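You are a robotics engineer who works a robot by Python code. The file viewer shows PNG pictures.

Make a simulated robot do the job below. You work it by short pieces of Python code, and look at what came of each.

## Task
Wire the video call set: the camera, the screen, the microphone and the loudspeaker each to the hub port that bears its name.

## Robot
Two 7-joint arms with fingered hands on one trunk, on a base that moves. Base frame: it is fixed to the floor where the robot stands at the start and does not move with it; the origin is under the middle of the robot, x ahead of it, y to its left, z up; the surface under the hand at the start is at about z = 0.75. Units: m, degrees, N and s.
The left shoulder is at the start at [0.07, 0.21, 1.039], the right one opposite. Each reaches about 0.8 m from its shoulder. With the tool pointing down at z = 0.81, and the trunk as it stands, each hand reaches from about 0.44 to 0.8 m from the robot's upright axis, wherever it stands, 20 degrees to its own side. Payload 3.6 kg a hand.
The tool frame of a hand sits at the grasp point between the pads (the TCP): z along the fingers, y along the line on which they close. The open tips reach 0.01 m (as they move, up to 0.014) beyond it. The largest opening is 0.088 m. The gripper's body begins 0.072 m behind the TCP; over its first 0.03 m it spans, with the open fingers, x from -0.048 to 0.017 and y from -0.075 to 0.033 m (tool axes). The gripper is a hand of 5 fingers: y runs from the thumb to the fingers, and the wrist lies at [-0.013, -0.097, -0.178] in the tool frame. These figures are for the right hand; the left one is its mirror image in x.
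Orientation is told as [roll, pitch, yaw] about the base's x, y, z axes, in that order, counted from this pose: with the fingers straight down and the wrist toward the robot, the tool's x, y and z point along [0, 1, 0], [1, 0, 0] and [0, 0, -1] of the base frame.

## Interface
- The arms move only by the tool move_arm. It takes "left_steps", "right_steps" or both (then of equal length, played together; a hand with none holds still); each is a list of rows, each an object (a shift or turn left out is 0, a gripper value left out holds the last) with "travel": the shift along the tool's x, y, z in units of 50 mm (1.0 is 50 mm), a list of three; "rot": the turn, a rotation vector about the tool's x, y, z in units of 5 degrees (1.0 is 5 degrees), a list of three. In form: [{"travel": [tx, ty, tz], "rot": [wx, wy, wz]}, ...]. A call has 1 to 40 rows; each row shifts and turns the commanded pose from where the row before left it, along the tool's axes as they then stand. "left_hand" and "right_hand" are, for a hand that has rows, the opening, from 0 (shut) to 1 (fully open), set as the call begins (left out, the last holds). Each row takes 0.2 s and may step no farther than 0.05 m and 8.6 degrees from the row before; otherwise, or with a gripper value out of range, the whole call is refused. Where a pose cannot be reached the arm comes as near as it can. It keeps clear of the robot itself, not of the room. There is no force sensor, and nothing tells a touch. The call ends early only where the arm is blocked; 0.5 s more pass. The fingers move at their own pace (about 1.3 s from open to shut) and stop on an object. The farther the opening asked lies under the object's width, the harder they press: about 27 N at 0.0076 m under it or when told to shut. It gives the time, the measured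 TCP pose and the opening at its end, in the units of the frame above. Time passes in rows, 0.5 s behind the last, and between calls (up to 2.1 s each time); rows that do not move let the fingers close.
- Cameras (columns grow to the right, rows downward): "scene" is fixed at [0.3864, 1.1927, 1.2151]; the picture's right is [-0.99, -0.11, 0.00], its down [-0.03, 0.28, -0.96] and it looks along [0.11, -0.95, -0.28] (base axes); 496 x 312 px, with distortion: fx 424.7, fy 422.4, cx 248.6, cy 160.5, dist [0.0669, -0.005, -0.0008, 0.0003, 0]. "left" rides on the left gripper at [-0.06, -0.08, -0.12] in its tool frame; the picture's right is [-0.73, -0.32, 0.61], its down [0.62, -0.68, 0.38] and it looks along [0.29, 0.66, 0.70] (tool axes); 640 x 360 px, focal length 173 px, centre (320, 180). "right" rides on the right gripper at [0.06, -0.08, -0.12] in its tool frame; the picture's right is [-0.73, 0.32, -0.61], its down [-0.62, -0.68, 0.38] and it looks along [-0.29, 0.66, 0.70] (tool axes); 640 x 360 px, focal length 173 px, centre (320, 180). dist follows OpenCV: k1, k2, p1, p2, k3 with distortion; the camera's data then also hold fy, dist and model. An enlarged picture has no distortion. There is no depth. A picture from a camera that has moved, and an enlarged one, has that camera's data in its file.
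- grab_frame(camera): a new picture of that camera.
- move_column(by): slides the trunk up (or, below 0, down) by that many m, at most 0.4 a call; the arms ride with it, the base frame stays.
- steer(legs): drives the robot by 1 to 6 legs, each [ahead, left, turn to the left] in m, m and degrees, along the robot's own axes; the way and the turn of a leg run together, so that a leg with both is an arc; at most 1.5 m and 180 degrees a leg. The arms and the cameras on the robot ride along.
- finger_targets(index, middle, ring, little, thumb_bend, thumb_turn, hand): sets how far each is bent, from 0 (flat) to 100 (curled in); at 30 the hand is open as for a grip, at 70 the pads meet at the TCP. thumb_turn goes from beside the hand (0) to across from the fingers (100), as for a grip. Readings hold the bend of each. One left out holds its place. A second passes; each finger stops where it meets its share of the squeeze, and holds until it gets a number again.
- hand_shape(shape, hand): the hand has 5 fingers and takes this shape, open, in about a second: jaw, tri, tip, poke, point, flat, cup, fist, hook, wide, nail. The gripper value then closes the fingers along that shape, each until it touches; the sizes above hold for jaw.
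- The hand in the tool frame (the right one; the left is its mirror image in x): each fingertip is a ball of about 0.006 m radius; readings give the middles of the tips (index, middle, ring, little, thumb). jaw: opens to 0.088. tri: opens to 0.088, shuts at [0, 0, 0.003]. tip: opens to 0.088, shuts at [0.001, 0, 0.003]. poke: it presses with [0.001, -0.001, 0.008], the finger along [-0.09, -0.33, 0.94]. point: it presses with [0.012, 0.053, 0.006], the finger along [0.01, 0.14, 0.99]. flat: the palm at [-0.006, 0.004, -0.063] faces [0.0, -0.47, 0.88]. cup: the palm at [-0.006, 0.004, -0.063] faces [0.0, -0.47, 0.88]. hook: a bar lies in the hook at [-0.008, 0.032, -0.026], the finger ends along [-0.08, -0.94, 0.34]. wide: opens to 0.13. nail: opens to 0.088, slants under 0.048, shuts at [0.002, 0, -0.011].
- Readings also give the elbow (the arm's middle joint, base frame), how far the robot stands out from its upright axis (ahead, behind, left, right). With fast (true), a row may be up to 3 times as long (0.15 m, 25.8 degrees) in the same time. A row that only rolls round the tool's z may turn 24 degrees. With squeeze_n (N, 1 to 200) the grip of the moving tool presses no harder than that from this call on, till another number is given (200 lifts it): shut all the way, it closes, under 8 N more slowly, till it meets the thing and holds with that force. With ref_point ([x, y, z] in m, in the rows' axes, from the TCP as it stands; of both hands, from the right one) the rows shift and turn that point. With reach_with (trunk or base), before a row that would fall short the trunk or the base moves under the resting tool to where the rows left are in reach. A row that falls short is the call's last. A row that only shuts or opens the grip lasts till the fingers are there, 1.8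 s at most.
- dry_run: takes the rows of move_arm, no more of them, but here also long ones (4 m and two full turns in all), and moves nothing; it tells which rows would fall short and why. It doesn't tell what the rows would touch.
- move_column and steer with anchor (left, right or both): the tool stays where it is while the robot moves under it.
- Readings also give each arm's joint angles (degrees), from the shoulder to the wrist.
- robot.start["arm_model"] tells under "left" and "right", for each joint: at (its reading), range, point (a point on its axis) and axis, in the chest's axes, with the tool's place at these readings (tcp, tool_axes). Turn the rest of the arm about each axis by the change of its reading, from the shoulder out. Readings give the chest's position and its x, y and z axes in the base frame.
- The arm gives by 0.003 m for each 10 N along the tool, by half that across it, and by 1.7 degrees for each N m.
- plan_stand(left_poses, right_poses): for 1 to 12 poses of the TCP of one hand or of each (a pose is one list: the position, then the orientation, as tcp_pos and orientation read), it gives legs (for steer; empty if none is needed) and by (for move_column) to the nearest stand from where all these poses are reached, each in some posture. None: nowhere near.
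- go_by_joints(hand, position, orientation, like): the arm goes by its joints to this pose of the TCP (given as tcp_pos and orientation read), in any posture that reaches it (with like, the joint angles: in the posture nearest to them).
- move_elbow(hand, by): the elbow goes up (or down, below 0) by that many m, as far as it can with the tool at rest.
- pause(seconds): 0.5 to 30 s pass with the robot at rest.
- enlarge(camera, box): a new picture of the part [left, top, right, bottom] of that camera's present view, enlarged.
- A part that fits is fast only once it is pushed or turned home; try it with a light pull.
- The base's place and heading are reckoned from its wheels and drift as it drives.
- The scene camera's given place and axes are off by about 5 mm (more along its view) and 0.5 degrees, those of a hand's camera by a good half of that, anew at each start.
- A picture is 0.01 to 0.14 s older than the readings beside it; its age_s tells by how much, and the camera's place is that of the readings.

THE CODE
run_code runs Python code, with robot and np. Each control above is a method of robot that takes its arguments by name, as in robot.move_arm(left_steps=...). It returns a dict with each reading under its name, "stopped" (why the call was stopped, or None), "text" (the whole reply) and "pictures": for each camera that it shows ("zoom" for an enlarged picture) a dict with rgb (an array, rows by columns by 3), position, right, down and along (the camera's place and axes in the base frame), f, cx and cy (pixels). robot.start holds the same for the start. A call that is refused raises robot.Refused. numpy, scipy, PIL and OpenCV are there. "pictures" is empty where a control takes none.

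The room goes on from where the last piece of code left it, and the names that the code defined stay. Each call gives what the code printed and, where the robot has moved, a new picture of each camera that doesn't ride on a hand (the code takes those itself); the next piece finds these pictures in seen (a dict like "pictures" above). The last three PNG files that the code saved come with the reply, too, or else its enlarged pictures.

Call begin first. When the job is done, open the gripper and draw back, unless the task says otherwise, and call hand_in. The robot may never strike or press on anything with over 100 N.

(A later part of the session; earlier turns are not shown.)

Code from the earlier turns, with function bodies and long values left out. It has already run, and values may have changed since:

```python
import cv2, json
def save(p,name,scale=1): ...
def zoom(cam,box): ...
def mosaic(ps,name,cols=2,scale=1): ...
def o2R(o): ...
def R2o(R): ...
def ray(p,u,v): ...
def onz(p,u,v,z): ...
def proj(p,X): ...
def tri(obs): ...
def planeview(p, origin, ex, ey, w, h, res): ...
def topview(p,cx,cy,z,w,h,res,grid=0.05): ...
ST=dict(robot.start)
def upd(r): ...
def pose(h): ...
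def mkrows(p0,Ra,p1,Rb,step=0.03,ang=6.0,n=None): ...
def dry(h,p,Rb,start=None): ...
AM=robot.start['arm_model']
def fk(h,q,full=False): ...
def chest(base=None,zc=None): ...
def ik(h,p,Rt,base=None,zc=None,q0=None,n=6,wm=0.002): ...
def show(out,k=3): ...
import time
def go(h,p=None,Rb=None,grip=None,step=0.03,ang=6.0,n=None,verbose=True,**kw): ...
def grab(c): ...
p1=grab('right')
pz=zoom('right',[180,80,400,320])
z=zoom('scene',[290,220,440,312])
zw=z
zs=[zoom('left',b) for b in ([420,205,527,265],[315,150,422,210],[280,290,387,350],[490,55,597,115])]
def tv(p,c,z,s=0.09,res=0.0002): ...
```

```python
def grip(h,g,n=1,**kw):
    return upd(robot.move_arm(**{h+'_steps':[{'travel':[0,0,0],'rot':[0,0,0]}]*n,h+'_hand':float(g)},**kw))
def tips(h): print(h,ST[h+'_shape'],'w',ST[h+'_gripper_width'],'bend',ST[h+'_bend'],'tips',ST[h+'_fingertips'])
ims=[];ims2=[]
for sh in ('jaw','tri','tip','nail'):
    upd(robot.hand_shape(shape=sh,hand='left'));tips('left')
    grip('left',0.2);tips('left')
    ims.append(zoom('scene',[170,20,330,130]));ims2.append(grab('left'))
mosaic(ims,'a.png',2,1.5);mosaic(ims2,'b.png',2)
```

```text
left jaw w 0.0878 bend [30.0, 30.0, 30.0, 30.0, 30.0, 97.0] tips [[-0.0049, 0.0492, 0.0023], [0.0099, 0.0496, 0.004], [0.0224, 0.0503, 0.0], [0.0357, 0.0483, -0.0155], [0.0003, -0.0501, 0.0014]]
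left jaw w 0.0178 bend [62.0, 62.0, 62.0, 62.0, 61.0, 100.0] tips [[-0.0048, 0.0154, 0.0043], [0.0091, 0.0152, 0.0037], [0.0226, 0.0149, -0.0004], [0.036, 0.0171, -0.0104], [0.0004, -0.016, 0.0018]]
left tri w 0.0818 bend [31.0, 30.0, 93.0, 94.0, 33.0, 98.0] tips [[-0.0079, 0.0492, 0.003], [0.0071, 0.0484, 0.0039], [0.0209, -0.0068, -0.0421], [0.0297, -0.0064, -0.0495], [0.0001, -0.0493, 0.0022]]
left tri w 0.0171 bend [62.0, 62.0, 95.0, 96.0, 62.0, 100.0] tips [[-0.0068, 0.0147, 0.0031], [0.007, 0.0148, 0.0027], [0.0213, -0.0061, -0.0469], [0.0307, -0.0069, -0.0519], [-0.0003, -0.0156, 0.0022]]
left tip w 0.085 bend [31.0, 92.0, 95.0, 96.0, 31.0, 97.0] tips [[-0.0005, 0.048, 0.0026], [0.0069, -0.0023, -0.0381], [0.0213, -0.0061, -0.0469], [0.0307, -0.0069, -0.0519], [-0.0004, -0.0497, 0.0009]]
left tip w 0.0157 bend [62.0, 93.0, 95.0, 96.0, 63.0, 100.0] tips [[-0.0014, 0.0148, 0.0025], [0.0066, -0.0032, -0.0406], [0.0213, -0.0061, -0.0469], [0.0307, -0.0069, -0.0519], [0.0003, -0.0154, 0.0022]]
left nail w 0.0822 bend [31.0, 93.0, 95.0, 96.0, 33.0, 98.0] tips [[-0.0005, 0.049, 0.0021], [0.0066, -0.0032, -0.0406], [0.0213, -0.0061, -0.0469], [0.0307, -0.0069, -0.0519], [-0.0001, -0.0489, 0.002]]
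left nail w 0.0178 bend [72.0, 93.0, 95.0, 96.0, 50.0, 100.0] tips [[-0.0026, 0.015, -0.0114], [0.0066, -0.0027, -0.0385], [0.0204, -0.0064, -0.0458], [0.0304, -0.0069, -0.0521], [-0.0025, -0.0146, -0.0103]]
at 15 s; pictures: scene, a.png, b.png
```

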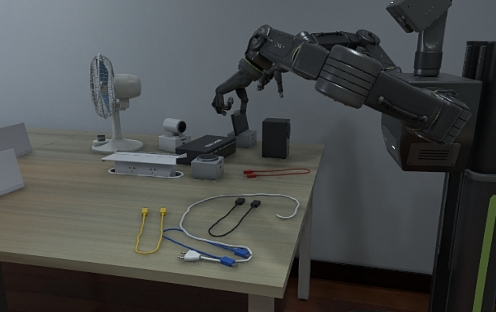

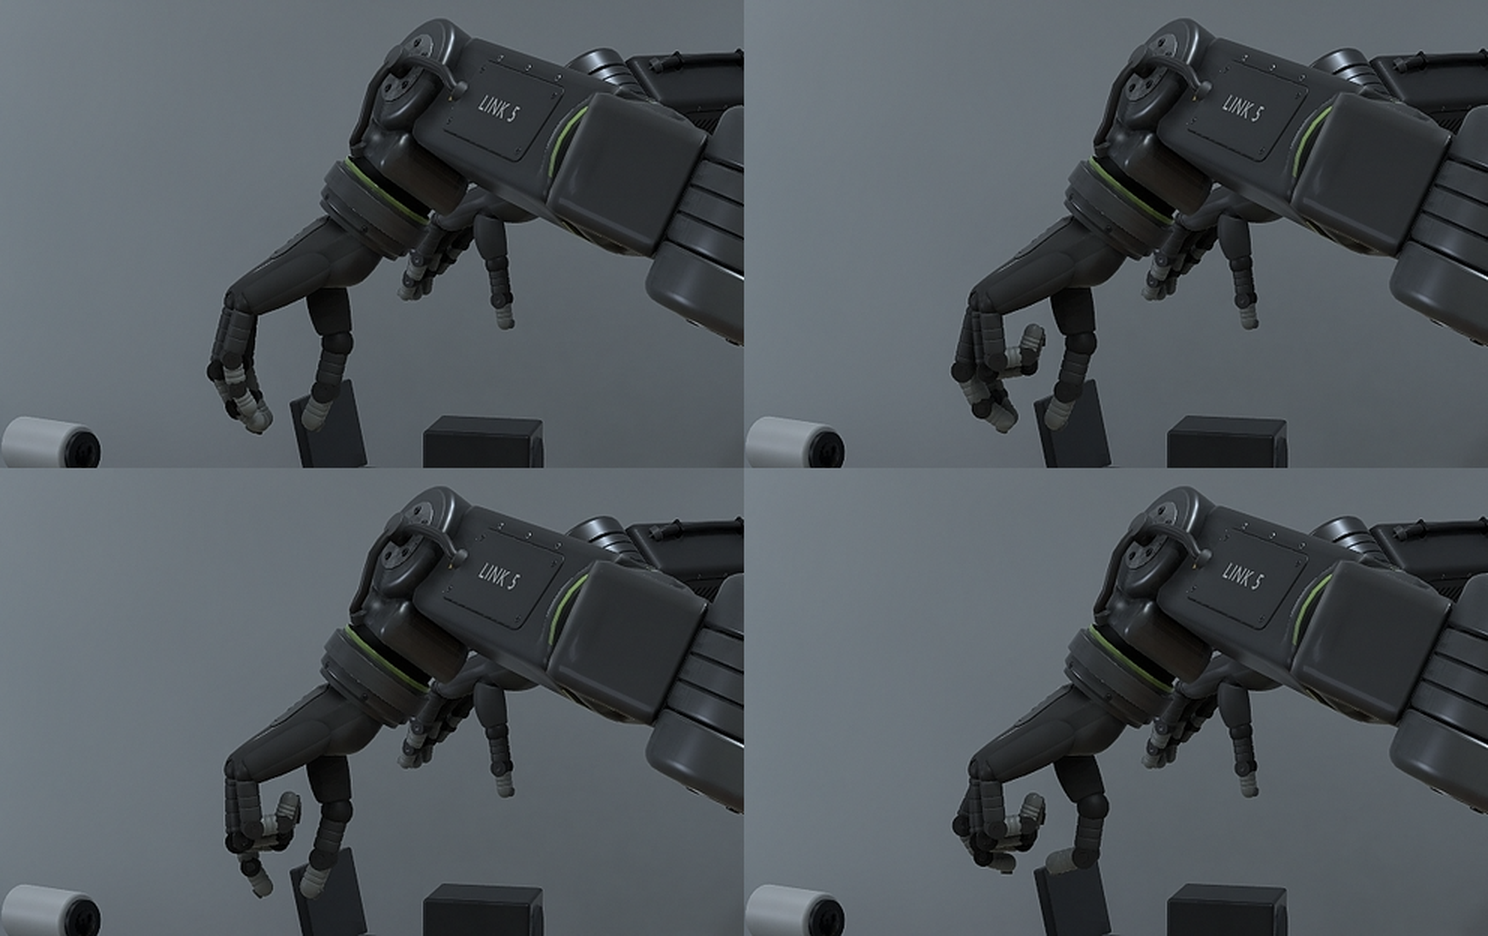

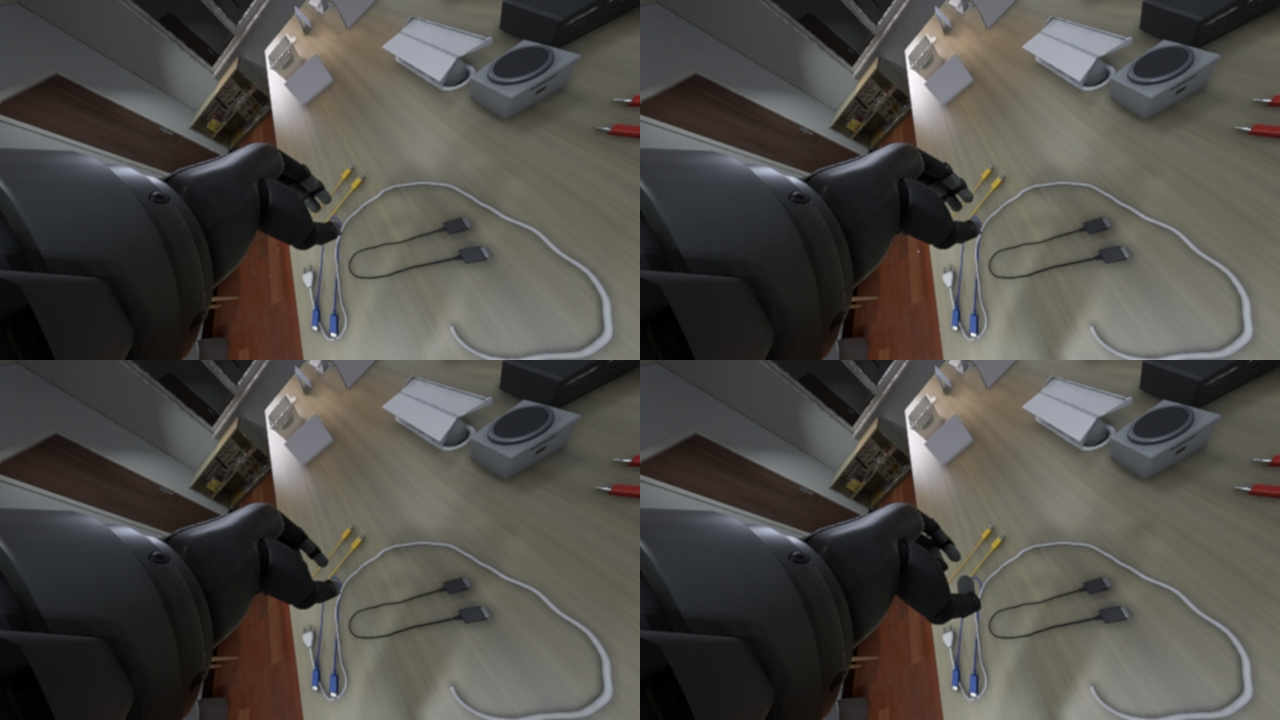

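```python
ims=[];ims2=[]
for sh in ('tri','tip'):
    upd(robot.hand_shape(shape=sh,hand='left'))
    for g in (0.18,0.0):
        grip('left',g);tips('left')
        ims.append(zoom('scene',[205,85,255,116]));ims2.append(zoom('left',[280,180,387,240]))
mosaic(ims,'a.png',2,1.5);mosaic(ims2,'b.png',2)
```

```text
left tri w 0.0165 bend [63.0, 64.0, 95.0, 96.0, 62.0, 100.0] tips [[-0.0071, 0.0128, 0.0024], [0.0071, 0.0125, 0.0033], [0.0207, -0.006, -0.0463], [0.0313, -0.0071, -0.0531], [-0.0002, -0.0133, 0.0016]]
left tri w 0.0002 bend [71.0, 72.0, 97.0, 98.0, 70.0, 100.0] tips [[-0.0076, -0.0002, 0.0029], [0.0083, 0.001, 0.0023], [0.0215, -0.0067, -0.0504], [0.0307, -0.007, -0.0539], [-0.0003, 0.0017, 0.0004]]
left tip w 0.0145 bend [62.0, 93.0, 95.0, 96.0, 63.0, 100.0] tips [[-0.0006, 0.0133, 0.0042], [0.0088, -0.003, -0.04], [0.022, -0.0048, -0.046], [0.0303, -0.0069, -0.0518], [0.0, -0.0151, 0.0029]]
left tip w 0.0001 bend [74.0, 96.0, 97.0, 98.0, 73.0, 100.0] tips [[-0.0043, -0.0079, -0.0009], [0.0081, -0.0026, -0.043], [0.0214, -0.0055, -0.0493], [0.0301, -0.0064, -0.0537], [0.0046, 0.0026, -0.0015]]
at 26 s; pictures: scene, a.png, b.png
```

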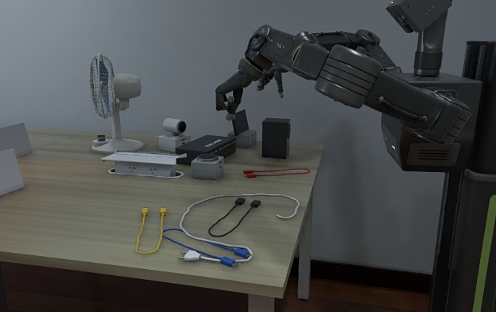

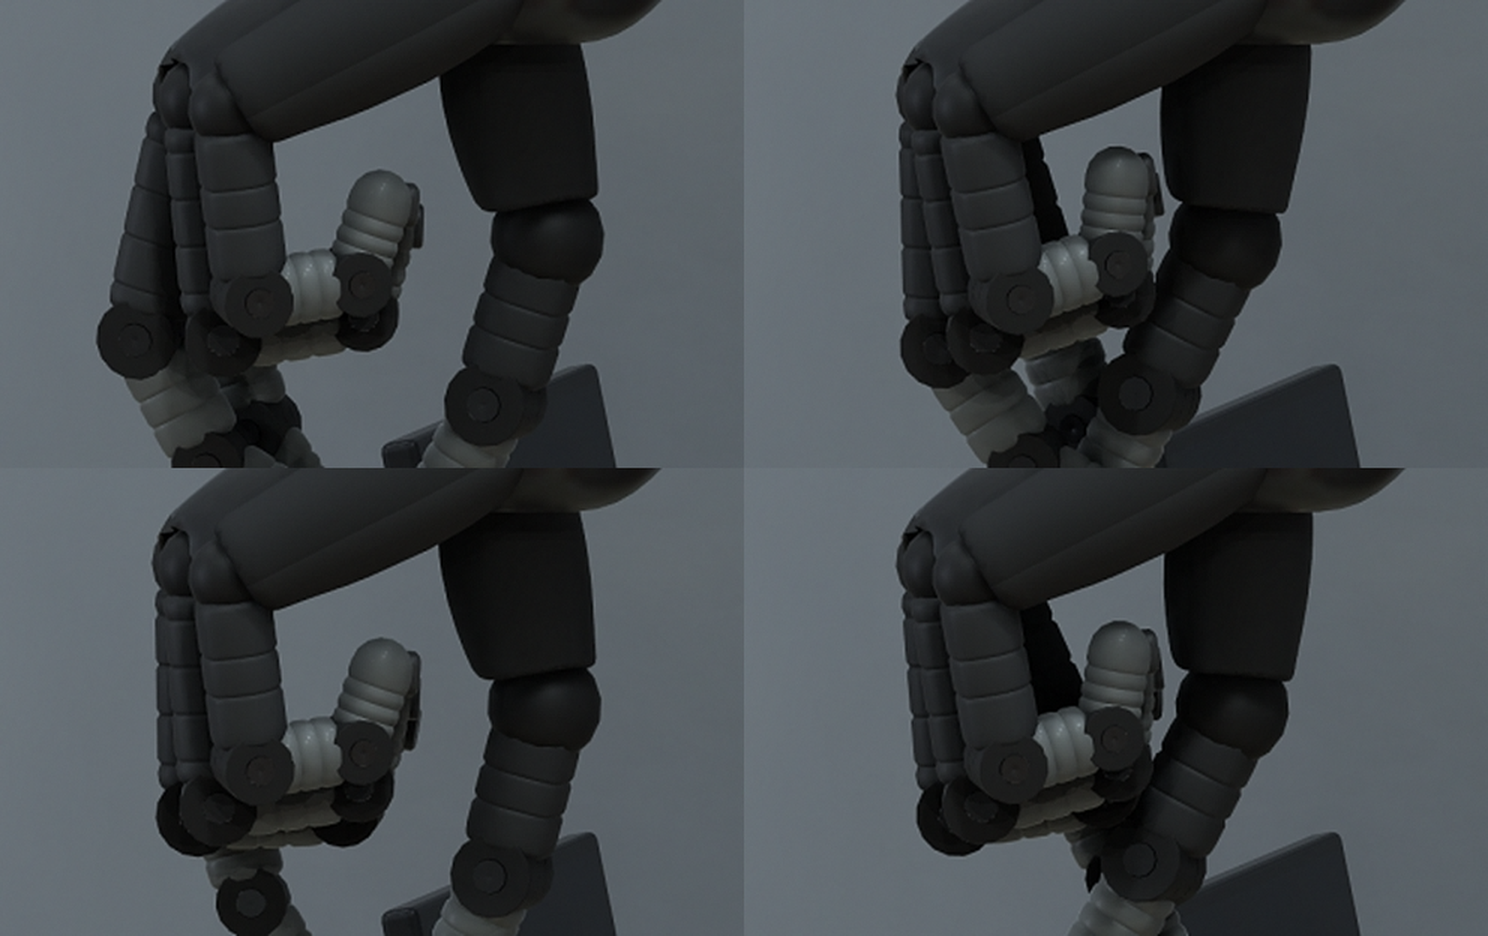

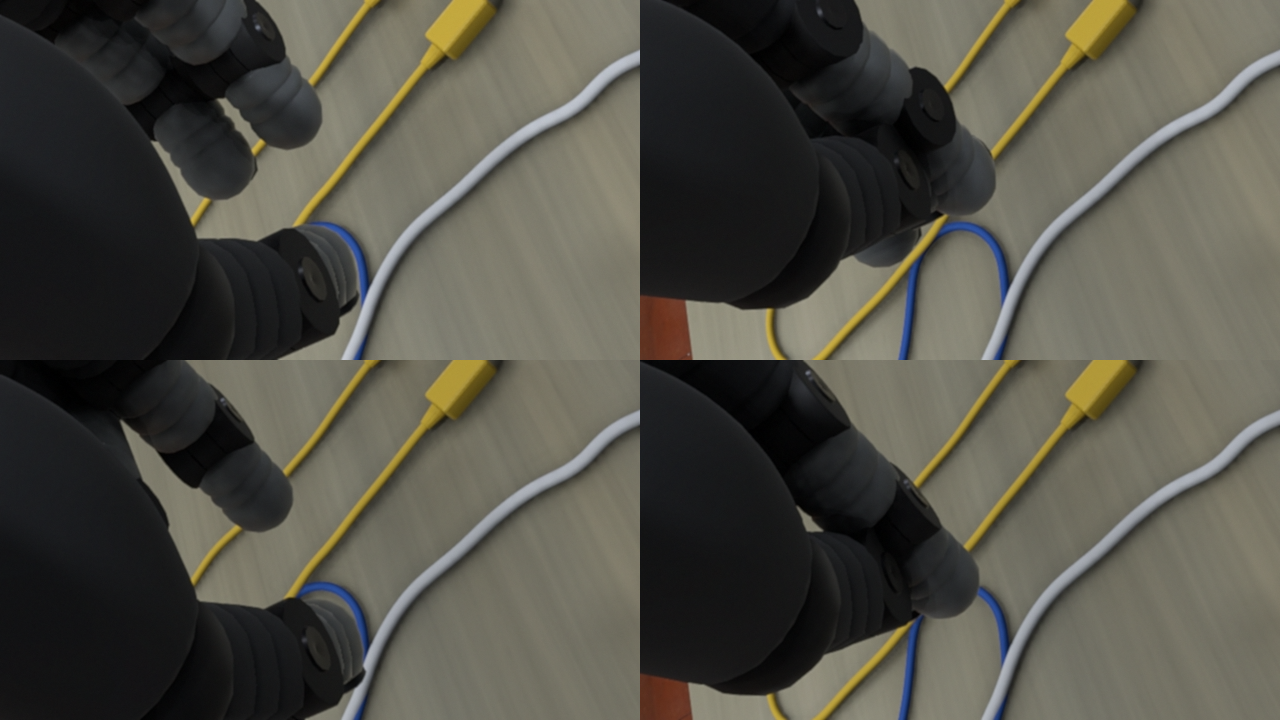

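```python
upd(robot.hand_shape(shape='tri',hand='left'));upd(robot.hand_shape(shape='tri',hand='right'))
grip('left',0.3);grip('right',0.3)
pr=grab('right');save(pr,'r.png',2)
zs=[zoom('scene',b) for b in ([150,110,233,162],[220,105,303,160])]
mosaic(zs,'a.png',1,2.5)
```

```text
at 33 s; pictures: scene, r.png, a.png
```

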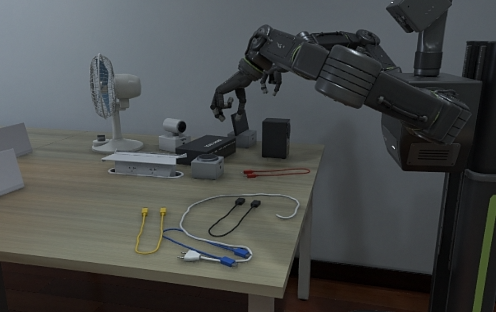

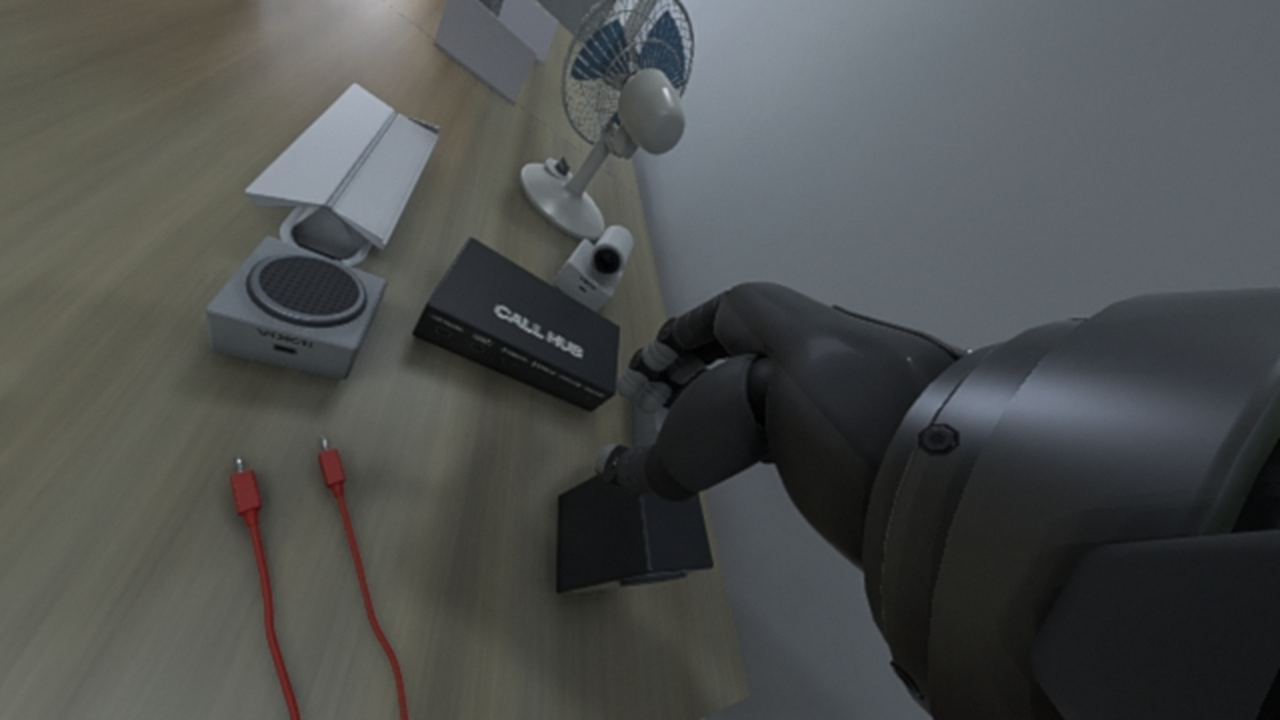

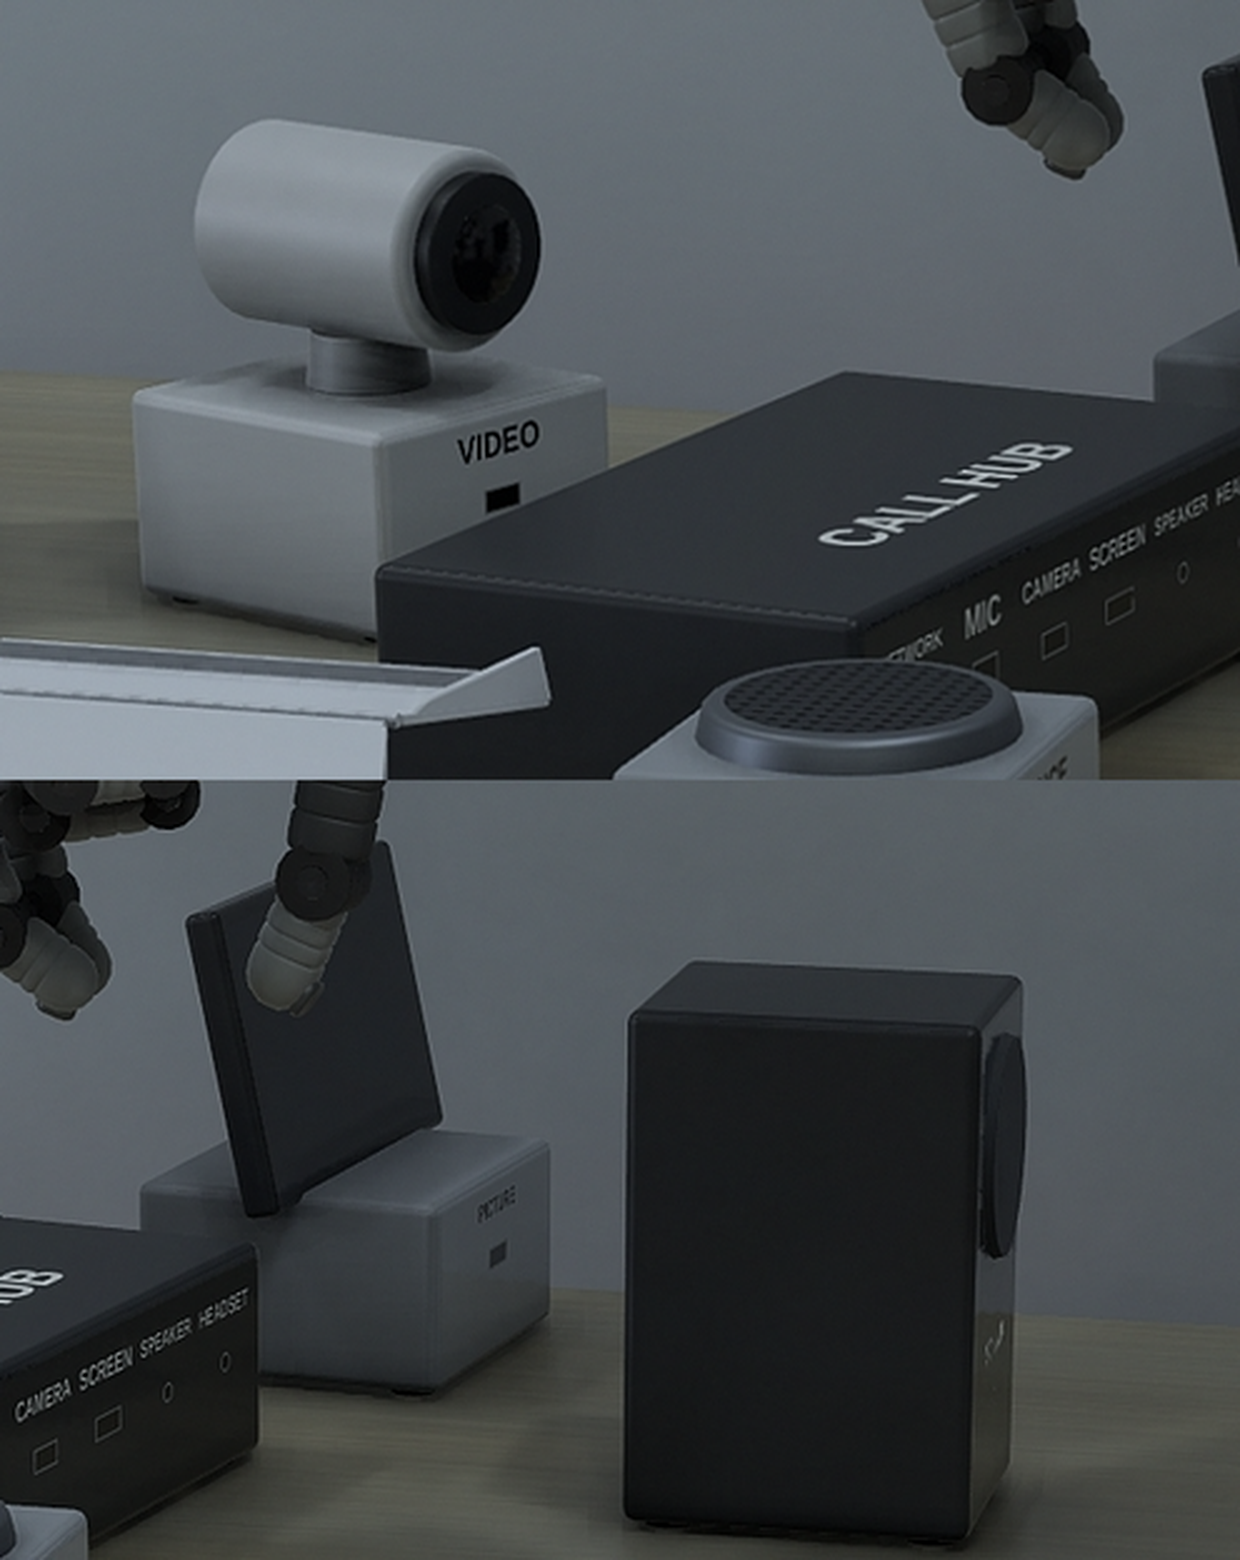

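```python
s1,s2=zs
ra=zoom('right',[200,105,320,215]); rb=zoom('right',[260,100,340,160]); rc=zoom('right',[260,215,380,305]); rd=zoom('right',[95,110,205,200])
mosaic([ra,rb,rc,rd],'a.png',2,1.25)
```

```text
at 33 s; pictures: a.png
```

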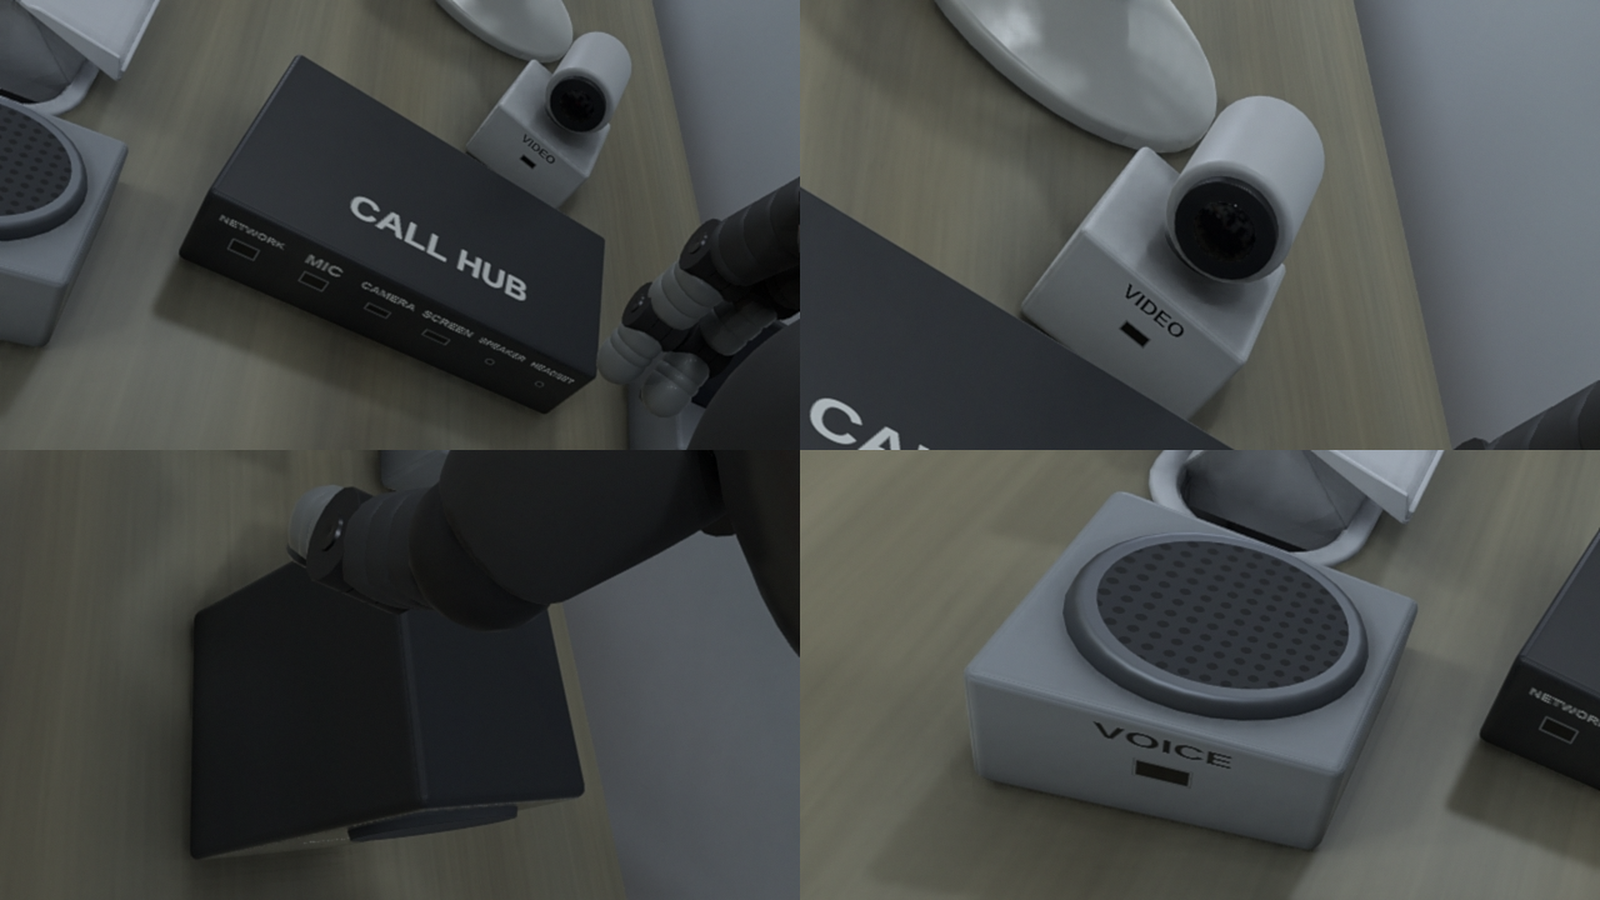

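```python
def A(p,u,v,s,ou=0,ov=0): return (p,(u-ou+.5)/s-.5,(v-ov+.5)/s-.5)
T={}
T['hubCAM']=tri([A(s1,1055,641,2.5),A(ra,377,311,1.25)])
T['hubSCR']=tri([A(s1,1120,605,2.5),A(ra,436,338,1.25)])
T['hubSPK']=tri([A(s1,1183,573,2.5),A(ra,489,362,1.25)])
T['hubFL']=tri([A(s1,855,620,2.5),A(ra,213,190,1.25)])
T['hubBL']=tri([A(s1,380,567,2.5),A(ra,299,55,1.25)])
T['hubBR']=tri([A(s1,845,373,2.5),A(ra,604,240,1.25)])
T['hubFR']=tri([A(s2,255,1245,2.5,0,780),A(ra,596,373,1.25)])
T['video']=tri([A(s1,503,497,2.5),A(rb,1135,334,1.25,800)])
T['camFL']=tri([A(s1,381,440,2.5),A(rb,1085,232,1.25,800)])
T['camFR']=tri([A(s1,603,378,2.5),A(rb,1246,360,1.25,800)])
T['camBL']=tri([A(s1,137,395,2.5),A(rb,1145,149,1.25,800)])
T['lens']=tri([A(s1,486,253,2.5),A(rb,1226,231,1.25,800)])
T['spkFL']=tri([A(s2,975,1030,2.5,0,780),A(rc,422,803,1.25,0,450)])
T['spkFR']=tri([A(s2,1020,978,2.5,0,780),A(rc,583,793,1.25,0,450)])
T['spkFLb']=tri([A(s2,965,1537,2.5,0,780),A(rc,194,857,1.25,0,450)])
T['spkBLb']=tri([A(s2,626,1517,2.5,0,780),A(rc,196,615,1.25,0,450)])
for k,v in T.items(): print(k,v)
print('screen base', onz(*A(s2,435,1388,2.5,0,780),0.752),onz(*A(s2,549,1317,2.5,0,780),0.752))
```

```text
hubCAM (array([ 0.6731, -0.3862,  0.7792]), [0.0, 0.0])
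hubSCR (array([ 0.6621, -0.4244,  0.7791]), [0.0001, 0.0001])
hubSPK (array([ 0.6512, -0.4618,  0.7788]), [0.0003, 0.0003])
hubFL (array([ 0.7047, -0.2868,  0.8104]), [0.0001, 0.0001])
hubBL (array([ 0.8349, -0.3244,  0.8099]), [0.0008, 0.0008])
hubBR (array([ 0.7652, -0.5621,  0.8093]), [0.0003, 0.0003])
hubFR (array([ 0.6363, -0.5254,  0.8092]), [0.0021, 0.0021])
video (array([ 0.8568, -0.5219,  0.7796]), [0.0001, 0.0001])
camFL (array([ 0.8798, -0.4821,  0.8048]), [0.0003, 0.0003])
camFR (array([ 0.8373, -0.564 ,  0.8058]), [0.0006, 0.0006])
camBL (array([ 0.9641, -0.5269,  0.805 ]), [0.0005, 0.0005])
lens (array([ 0.859 , -0.5227,  0.8507]), [0.0005, 0.0005])
spkFL (array([ 0.4216, -0.4483,  0.8927]), [0.0, 0.0])
spkFR (array([ 0.4109, -0.5319,  0.8918]), [0.0002, 0.0002])
spkFLb (array([ 0.4204, -0.4495,  0.7464]), [0.0004, 0.0004])
spkBLb (array([ 0.5179, -0.4601,  0.7461]), [0.0002, 0.0002])
screen base [ 0.5867 -0.5781  0.752 ] [ 0.5605 -0.6724  0.752 ]
at 33 s; pictures: none, as the robot has not moved
```

```python
def dirs(yaw):
    a=np.radians(yaw);return np.array([np.cos(a),np.sin(a),0]),np.array([-np.sin(a),np.cos(a),0]),np.array([0,0,1.])
def faceview(p,c,yaw,w,h,res=0.0001,grid=0.005):
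    f,l,u=dirs(yaw);im=planeview(p,c,-l,-u,w,h,res).copy();nv,nu=im.shape[:2]
    if grid:
        for i in range(-int(w/2/grid),int(w/2/grid)+1):
            for j in range(-int(h/2/grid),int(h/2/grid)+1):
                cv2.drawMarker(im,(int(round(nu/2+i*grid/res)),int(round(nv/2+j*grid/res))),(255,0,0) if i==j==0 else (0,255,255),cv2.MARKER_CROSS,7 if i==j==0 else 3)
    return im
def zat(cam,X,w=None,p=None):
    p=p or grab(cam);u,v=proj(p,X)[0]
    W,H=(496,312) if cam=='scene' else (640,360)
    w=w or (83 if cam=='scene' else 107);h=w*H/W
    l=int(round(np.clip(u-w/2,0,W-w)));t=int(round(np.clip(v-h/2,0,H-h-1)))
    return zoom(cam,[l,t,l+int(w),t+int(round(h))])
def bright(im,g=0.6): return (255*(np.asarray(im)/255.)**g).astype(np.uint8)
c=np.array([0.6786,-0.367,0.779])
z1=zat('right',c);z2=zat('right',T['video'][0]);z3=zat('right',[0.64,-0.19,0.78])
mosaic([bright(faceview(z1,c,-16,0.07,0.03)),bright(faceview(z1,c+np.array([-0.0218,-0.076,0]),-16,0.07,0.03)),faceview(z2,T['video'][0],-27.5,0.07,0.03),faceview(z3,onz(*A(rd,1162,773,1.25,800,450),0.779),-4,0.07,0.03)],'a.png',2)
print(onz(*A(rd,1162,773,1.25,800,450),0.779),[onz(*A(rd,u,v,1.25,800,450),0.805) for u,v in((967,672),(1340,775),(1416,603),(1118,492))])
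def sub3(axes,Rm):
    a1,a2,a3=axes;out=[]
    v=Rm@a3
    # a1.v = a1.Rot(a2,d2)a3
    A_=a1@a3-(a1@a2)*(a2@a3);B_=a1@np.cross(a2,a3);C_=a1@v-(a1@a2)*(a2@a3)
    n=np.hypot(A_,B_)
    if abs(C_)>n: return out
    for s in(1,-1):
        d2=np.arctan2(B_,A_)+s*np.arccos(C_/n)
        R2=rotv(a2,d2);w=R2@a3
        wp=w-a1*(a1@w);vp=v-a1*(a1@v)
        d1=np.arctan2(a1@np.cross(wp,vp),wp@vp)
        R3=(rotv(a1,d1)@R2).T@Rm
        d3=np.arctan2(a3@np.array([R3[2,1]-R3[1,2],R3[0,2]-R3[2,0],R3[1,0]-R3[0,1]])/2,(np.trace(R3)-1)/2)
        out.append(np.degrees([d1,d2,d3]))
    return out
def rotv(a,t):
    K=np.array([[0,-a[2],a[1]],[a[2],0,-a[0]],[-a[1],a[0],0]]);return np.eye(3)+np.sin(t)*K+(1-np.cos(t))*K@K
def wrap(q): return (q+180)%360-180
def ikall(h,p,Rt,base=None,zc=None,dpsi=10):
    c,Rc=chest(base,zc);pt=Rc.T@(np.array(p)-c);Rt=Rc.T@Rt
    m=AM[h];ax=np.array(m['axis']);ax/=np.linalg.norm(ax,axis=1)[:,None];P=np.array(m['point']);at=np.array(m['at'])
    lo,hi=np.array(m['range']).T
    Rref=np.array(m['tool_axes']).T;U,_,Vt=np.linalg.svd(Rref);Rref=U@Vt
    Rd=Rt@Rref.T;W=pt+Rd@(P[5]-np.array(m['tcp']));S_=P[1];d=np.linalg.norm(W-S_)
    q4s=np.linspace(lo[3],hi[3],143);e=P[5]-P[3];t=np.radians(q4s-at[3])[:,None];a=ax[3]
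    ws=P[3]+e*np.cos(t)+np.cross(a,e)*np.sin(t)+a*(a@e)*(1-np.cos(t));ds=np.linalg.norm(ws-S_,axis=1)
    k=np.argmax(ds)
    if d>ds[k] or d<ds[-1]: return []
    q4=np.interp(-d,-ds[k:],q4s[k:]);R4=rotv(a,np.radians(q4-at[3]));w0=P[3]+R4@e-S_;w0/=np.linalg.norm(w0);n=(W-S_)/d
    cr=np.cross(w0,n);Ra=rotv(cr/np.linalg.norm(cr),np.arctan2(np.linalg.norm(cr),w0@n));out=[]
    for psi in range(0,360,dpsi):
        Rs=rotv(n,np.radians(psi))@Ra
        for d123 in sub3(ax[:3],Rs):
            q123=wrap(at[:3]+d123)
            if np.any(q123<lo[:3]) or np.any(q123>hi[:3]): continue
            for d567 in sub3(ax[4:],(Rs@R4).T@Rd):
                q=np.r_[q123,q4,wrap(at[4:]+d567)];mg=np.min(np.minimum(q-lo,hi-q))
                if mg>=0: out.append(dict(q=q,marg=mg,e=0,ea=0,elbow=c+Rc@(S_+Rs@(P[3]-S_)),wrist=c+Rc@W))
    out.sort(key=lambda o:-o['marg']);return out
t=time.time();o=ikall('right',*pose('right'));print(time.time()-t);show(o,20);print(ST['right_joint angles'])
```

```text
[ 0.64   -0.1943  0.779 ] [array([ 0.6474, -0.1512,  0.805 ]), array([ 0.6351, -0.2385,  0.805 ]), array([ 0.722 , -0.2488,  0.805 ]), array([ 0.7325, -0.162 ,  0.805 ])]
0.03065633773803711
[ -10.  128.   24.  122. -101.   69.  -93.] e 0.000 0.0 marg 12 elb [ 0.13 -0.44  1.23]
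[-10. 128.  24. 122.  79. -69.  87.] e 0.000 0.0 marg 12 elb [ 0.13 -0.44  1.23]
[ -6. 136.  15. 122. -97.  60. -92.] e 0.000 0.0 marg 11 elb [ 0.12 -0.41  1.26]
[ -6. 136.  15. 122.  83. -60.  88.] e 0.000 0.0 marg 11 elb [ 0.12 -0.41  1.26]
[ -18.  120.   35.  122. -105.   78.  -96.] e 0.000 0.0 marg 3 elb [ 0.14 -0.46  1.19]
[-18. 120.  35. 122.  75. -78.  84.] e 0.000 0.0 marg 3 elb [ 0.14 -0.46  1.19]
[ -4. 144.   9. 122. -93.  51. -91.] e 0.000 0.0 marg 3 elb [ 0.11 -0.38  1.29]
[ -4. 144.   9. 122.  87. -51.  89.] e 0.000 0.0 marg 3 elb [ 0.11 -0.38  1.29]
[ 162.   60. -145.  122. -105.   78.  -96.] e 0.000 0.0 marg 2 elb [ 0.14 -0.46  1.19]
[ 162.   60. -145.  122.   75.  -78.   84.] e 0.000 0.0 marg 2 elb [ 0.14 -0.46  1.19]
[159.5, 61.4, -140.4, 123.3, 74.3, -80.9, 84.4]
at 33 s; pictures: a.png
```

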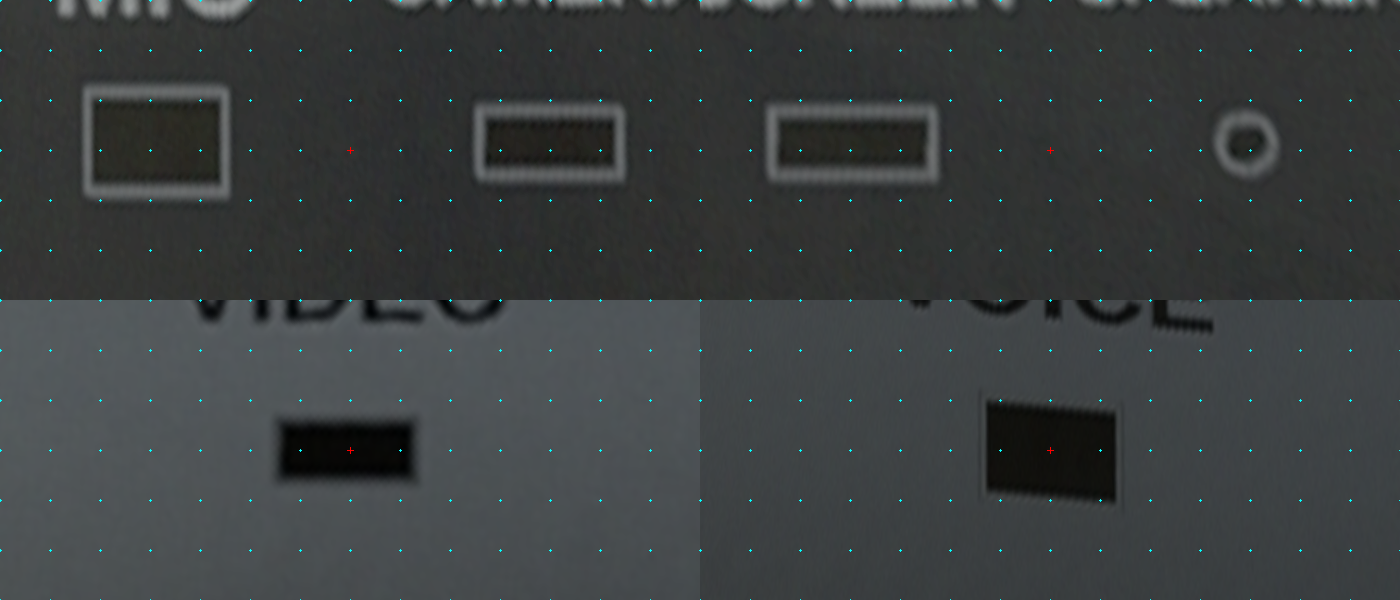

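```python
def gR(h,yaw,tilt,rev=False):
    f,l,u=dirs(yaw);t=np.radians(tilt)
    z=-u*np.cos(t)+f*np.sin(t);x=f*np.cos(t)+u*np.sin(t)
    if (h=='left')!=rev: x=-x
    return np.stack([x,np.cross(z,x),z],1)
PORT={'voice':([0.641,-0.195,0.78],-8),'hMIC':([0.684,-0.348,0.78],-16),'hCAM':([0.673,-0.386,0.78],-16),'hSCR':([0.662,-0.424,0.78],-16),'hSPK':([0.651,-0.462,0.78],-16),'video':([0.857,-0.522,0.78],-27.5),'picture':([0.573,-0.625,0.78],-16),'sound':([0.416,-0.49,0.78],-7)}
def walld(p): return (p[1]+0.765+0.125*p[0])/1.008
def best(h,p,Rt,base,zc):
    o=[s for s in ikall(h,p,Rt,base,zc,15) if walld(s['elbow'])>0.11 and s['elbow'][2]>0.95]
    return o[0] if o else None
t=time.time()
for name,h,rev in (('voice','right',0),('voice','left',0),('hCAM','right',0),('hCAM','left',0),('video','right',0),('video','left',0),('picture','left',0),('picture','right',1),('sound','right',0),('sound','left',0)):
    P_,yw=PORT[name];p=np.array(P_)-dirs(yw)[0]*0.025;res=[]
    for bx in(-0.1,0,0.1,0.2):
        for by in(0,-0.15,-0.3,-0.42):
            for hd in(-40,-7,25):
                for zc in(1.05,1.2,1.32):
                    s=best(h,p,gR(h,yw,10,rev),[bx,by,hd],zc)
                    if s: res.append((round(s['marg']),bx,by,hd,zc))
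    res.sort(reverse=True);print(name,h,rev,len(res),res[:7])
print(time.time()-t)
```

```text
voice right 0 26 [(20, -0.1, 0, 25, 1.2), (18, -0.1, 0, 25, 1.05), (17, 0, 0, 25, 1.32), (11, 0.1, 0, -7, 1.32), (10, 0, 0, 25, 1.2), (9, 0.1, 0, 25, 1.32), (8, 0.2, 0, 25, 1.32)]
voice left 0 57 [(30, -0.1, -0.42, -40, 1.2), (27, -0.1, -0.42, -40, 1.05), (23, 0, -0.42, -40, 1.32), (21, -0.1, -0.3, -40, 1.2), (20, 0, -0.42, -7, 1.32), (20, 0, -0.42, -40, 1.2), (20, -0.1, -0.15, -40, 1.2)]
hCAM right 0 40 [(32, 0, 0, 25, 1.2), (27, 0, 0, 25, 1.05), (24, 0.1, 0, 25, 1.32), (23, 0.1, 0, 25, 1.2), (22, 0.1, 0, 25, 1.05), (17, 0.2, 0, 25, 1.32), (17, 0.2, 0, 25, 1.05)]
hCAM left 0 30 [(24, -0.1, -0.42, -40, 1.2), (18, 0, -0.42, -40, 1.32), (18, -0.1, -0.42, -40, 1.05), (16, -0.1, -0.3, -40, 1.05), (13, 0.1, -0.42, -7, 1.32), (11, 0.1, -0.3, -40, 1.32), (10, 0, -0.42, -7, 1.2)]
video right 0 7 [(29, 0.2, 0, 25, 1.05), (29, 0.2, -0.15, 25, 1.2), (25, 0.2, -0.15, 25, 1.05), (16, 0.2, -0.3, 25, 1.2), (11, 0.2, -0.3, 25, 1.05), (10, 0.2, -0.42, 25, 1.2), (4, 0.2, -0.42, 25, 1.05)]
video left 0 6 [(19, 0.1, -0.42, -40, 1.2), (17, 0.2, -0.42, -40, 1.32), (8, 0.1, -0.42, -40, 1.05), (7, 0.2, -0.42, -40, 1.2), (5, 0.2, -0.3, -40, 1.2), (1, 0.2, -0.42, -7, 1.05)]
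picture left 0 7 [(5, 0.2, -0.42, -40, 1.2), (4, 0.2, -0.42, -40, 1.32), (3, 0.2, -0.42, -40, 1.05), (3, 0.1, -0.42, -40, 1.32), (3, 0.1, -0.42, -40, 1.2), (2, -0.1, -0.42, -40, 1.05), (0, 0, -0.42, -40, 1.2)]
picture right 1 54 [(45, 0, -0.3, 25, 1.32), (36, 0.2, -0.15, -7, 1.2), (35, 0.2, -0.15, -7, 1.32), (35, 0.2, -0.15, -7, 1.05), (34, -0.1, -0.3, 25, 1.2), (31, 0.2, -0.3, 25, 1.2), (31, 0.1, -0.15, 25, 1.2)]
sound right 0 93 [(35, -0.1, 0, 25, 1.05), (33, -0.1, 0, 25, 1.32), (29, -0.1, 0, 25, 1.2), (26, 0, 0, 25, 1.32), (26, -0.1, 0, -7, 1.32), (25, 0, 0, 25, 1.2), (24, 0.1, 0, 25, 1.2)]
sound left 0 23 [(11, 0.2, -0.42, -40, 1.05), (8, 0.1, -0.42, -40, 1.05), (8, -0.1, -0.42, -40, 1.32), (7, 0.2, -0.42, -40, 1.2), (6, 0.1, -0.3, -40, 1.05), (6, 0.1, -0.42, -40, 1.2), (5, 0.1, -0.3, -40, 1.32)]
7.387335538864136
at 33 s; pictures: none, as the robot has not moved
```

```python
for base,zc in (([0.0,0,25],1.22),([0.05,0.05,30],1.22)):
  print('==',base,zc)
  for name,p,yw in (('red1',[0.529,-0.199,0.76],22),('redup',[0.529,-0.199,0.88],22),('sound',[0.39,-0.487,0.78],-7),('hSPK',[0.627,-0.455,0.78],-16),('hMIC',[0.66,-0.341,0.78],-16),('voice',[0.615,-0.19,0.78],-8)):
    o=[s for s in ikall('right',p,gR('right',yw,10),base,zc,10)]
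    print(name)
    for br in (lambda q:q[2]<-60 and q[5]<0,lambda q:q[2]>=-60 and q[5]<0,lambda q:q[2]<-60 and q[5]>0,lambda q:q[2]>=-60 and q[5]>0):
        show([s for s in o if br(s['q'])],1)
```

```text
== [0.0, 0, 25] 1.22
red1
[  73.   58. -127.  103.   39.  -76.  169.] e 0.000 0.0 marg 3 elb [ 0.41 -0.31  1.15]
[  3. -14.  31. 103. -42. -72.  66.] e 0.000 0.0 marg 9 elb [ 0.16 -0.09  0.92]
[  83.   53. -142.  103. -137.   71.   -5.] e 0.000 0.0 marg 5 elb [ 0.43 -0.29  1.17]
[   3.  -14.   31.  103.  138.   72. -114.] e 0.000 0.0 marg 9 elb [ 0.16 -0.09  0.92]
redup
[107. -20. 146. 120.  -1. -12. -75.] e 0.000 0.0 marg 1 elb [0.37 0.04 1.28]
[ -60.  135.   10.  120. -123.   65.   -2.] e 0.000 0.0 marg 6 elb [ 0.43 -0.27  1.31]
sound
[  74.  101. -137.  106.   32.  -60.  168.] e 0.000 0.0 marg 4 elb [ 0.24 -0.46  1.21]
[ 50.   2. 117. 106. -34. -45.  -2.] e 0.000 0.0 marg 25 elb [ 0.37 -0.1   1.02]
[  28.   97.  -98.  106. -147.   56.   -3.] e 0.000 0.0 marg 17 elb [ 0.27 -0.44  1.23]
[ -26.   99.  -50.  106. -146.   51.    5.] e 0.000 0.0 marg 18 elb [ 0.31 -0.43  1.24]
hSPK
[  71.   62. -127.   50.   78.  -58.  141.] e 0.000 0.0 marg 20 elb [ 0.4  -0.33  1.15]
[  59.   17.  104.   50. -106.  -45.   81.] e 0.000 0.0 marg 36 elb [ 0.42 -0.16  1.07]
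[  71.   62. -127.   50. -102.   58.  -39.] e 0.000 0.0 marg 20 elb [ 0.4  -0.33  1.15]
[ 59.  17. 104.  50.  74.  45. -99.] e 0.000 0.0 marg 36 elb [ 0.42 -0.16  1.07]
hMIC
[  76.   49. -133.   49.   83.  -65.  149.] e 0.000 0.0 marg 14 elb [ 0.43 -0.27  1.15]
[  69.    8.  115.   49. -133.  -46.  100.] e 0.000 0.0 marg 31 elb [ 0.43 -0.11  1.1 ]
[  76.   49. -133.   49.  -97.   65.  -31.] e 0.000 0.0 marg 14 elb [ 0.43 -0.27  1.15]
[ 69.   8. 115.  49.  47.  46. -80.] e 0.000 0.0 marg 31 elb [ 0.43 -0.11  1.1 ]
voice
[  77.   44. -124.   72.   70.  -78.  168.] e 0.000 0.0 marg 3 elb [ 0.44 -0.24  1.15]
[  78.  -16.  126.   72. -144.  -35.  108.] e 0.000 0.0 marg 7 elb [0.39 0.02 1.14]
[  83.   40. -137.   72. -102.   72.  -11.] e 0.000 0.0 marg 9 elb [ 0.45 -0.23  1.17]
[ 83. -12. 135.  72.  20.  33. -63.] e 0.000 0.0 marg 11 elb [0.4  0.   1.16]
== [0.05, 0.05, 30] 1.22
red1
[ 42.  77. -99. 114.  25. -79. 168.] e 0.000 0.0 marg 2 elb [ 0.41 -0.32  1.15]
[ -8. -14.  41. 114. -31. -70.  60.] e 0.000 0.0 marg 9 elb [ 0.17 -0.06  0.92]
[  71.   74. -133.  114. -152.   75.   -5.] e 0.000 0.0 marg 6 elb [ 0.44 -0.3   1.17]
[  -8.  -14.   41.  114.  149.   70. -120.] e 0.000 0.0 marg 9 elb [ 0.17 -0.06  0.92]
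redup
[ 96. -16. 135. 133. -15. -32. -57.] e 0.000 0.0 marg 7 elb [0.44 0.11 1.23]
[ -49.  133.  -15.  133. -139.   60.   14.] e 0.000 0.0 marg 11 elb [ 0.48 -0.21  1.33]
sound
[  -3.  100.  -91.  103.   18.  -40. -157.] e 0.000 0.0 marg 15 elb [ 0.37 -0.36  1.24]
[ 138.   78.  121.  103.   15.  -37. -144.] e 0.000 0.0 marg 26 elb [ 0.4  -0.34  1.24]
[  59.  107. -138.  103. -157.   45.    1.] e 0.000 0.0 marg 7 elb [ 0.3  -0.39  1.24]
[ 46.  19. 130. 103. 156.  49. 161.] e 0.000 0.0 marg 8 elb [ 0.44 -0.11  1.01]
hSPK
[ 38.  81. -88.  62.  64. -58. 143.] e 0.000 0.0 marg 23 elb [ 0.4  -0.33  1.16]
[ 55.  23. 111.  62. -90. -40.  60.] e 0.000 0.0 marg 36 elb [ 0.47 -0.11  1.06]
[  38.   81.  -88.   62. -116.   58.  -37.] e 0.000 0.0 marg 23 elb [ 0.4  -0.33  1.16]
[  55.   23.  111.   62.   90.   40. -120.] e 0.000 0.0 marg 36 elb [ 0.47 -0.11  1.06]
hMIC
[  73.   71. -125.   69.   69.  -65.  156.] e 0.000 0.0 marg 16 elb [ 0.45 -0.28  1.17]
[  63.    8.  110.   69. -103.  -41.   74.] e 0.000 0.0 marg 31 elb [ 0.48 -0.03  1.07]
[  73.   71. -125.   69. -111.   65.  -24.] e 0.000 0.0 marg 16 elb [ 0.45 -0.28  1.17]
[  63.    8.  110.   69.   77.   41. -106.] e 0.000 0.0 marg 31 elb [ 0.48 -0.03  1.07]
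voice
[  83.   -9.  134.   92. -135.  -18.   92.] e 0.000 0.0 marg 13 elb [0.46 0.07 1.16]
[  83.   61. -135.   92. -116.   75.   -3.] e 0.000 0.0 marg 6 elb [ 0.48 -0.24  1.18]
[ 83.  -9. 134.  92.  45.  18. -88.] e 0.000 0.0 marg 13 elb [0.46 0.07 1.16]
at 33 s; pictures: none, as the robot has not moved
```

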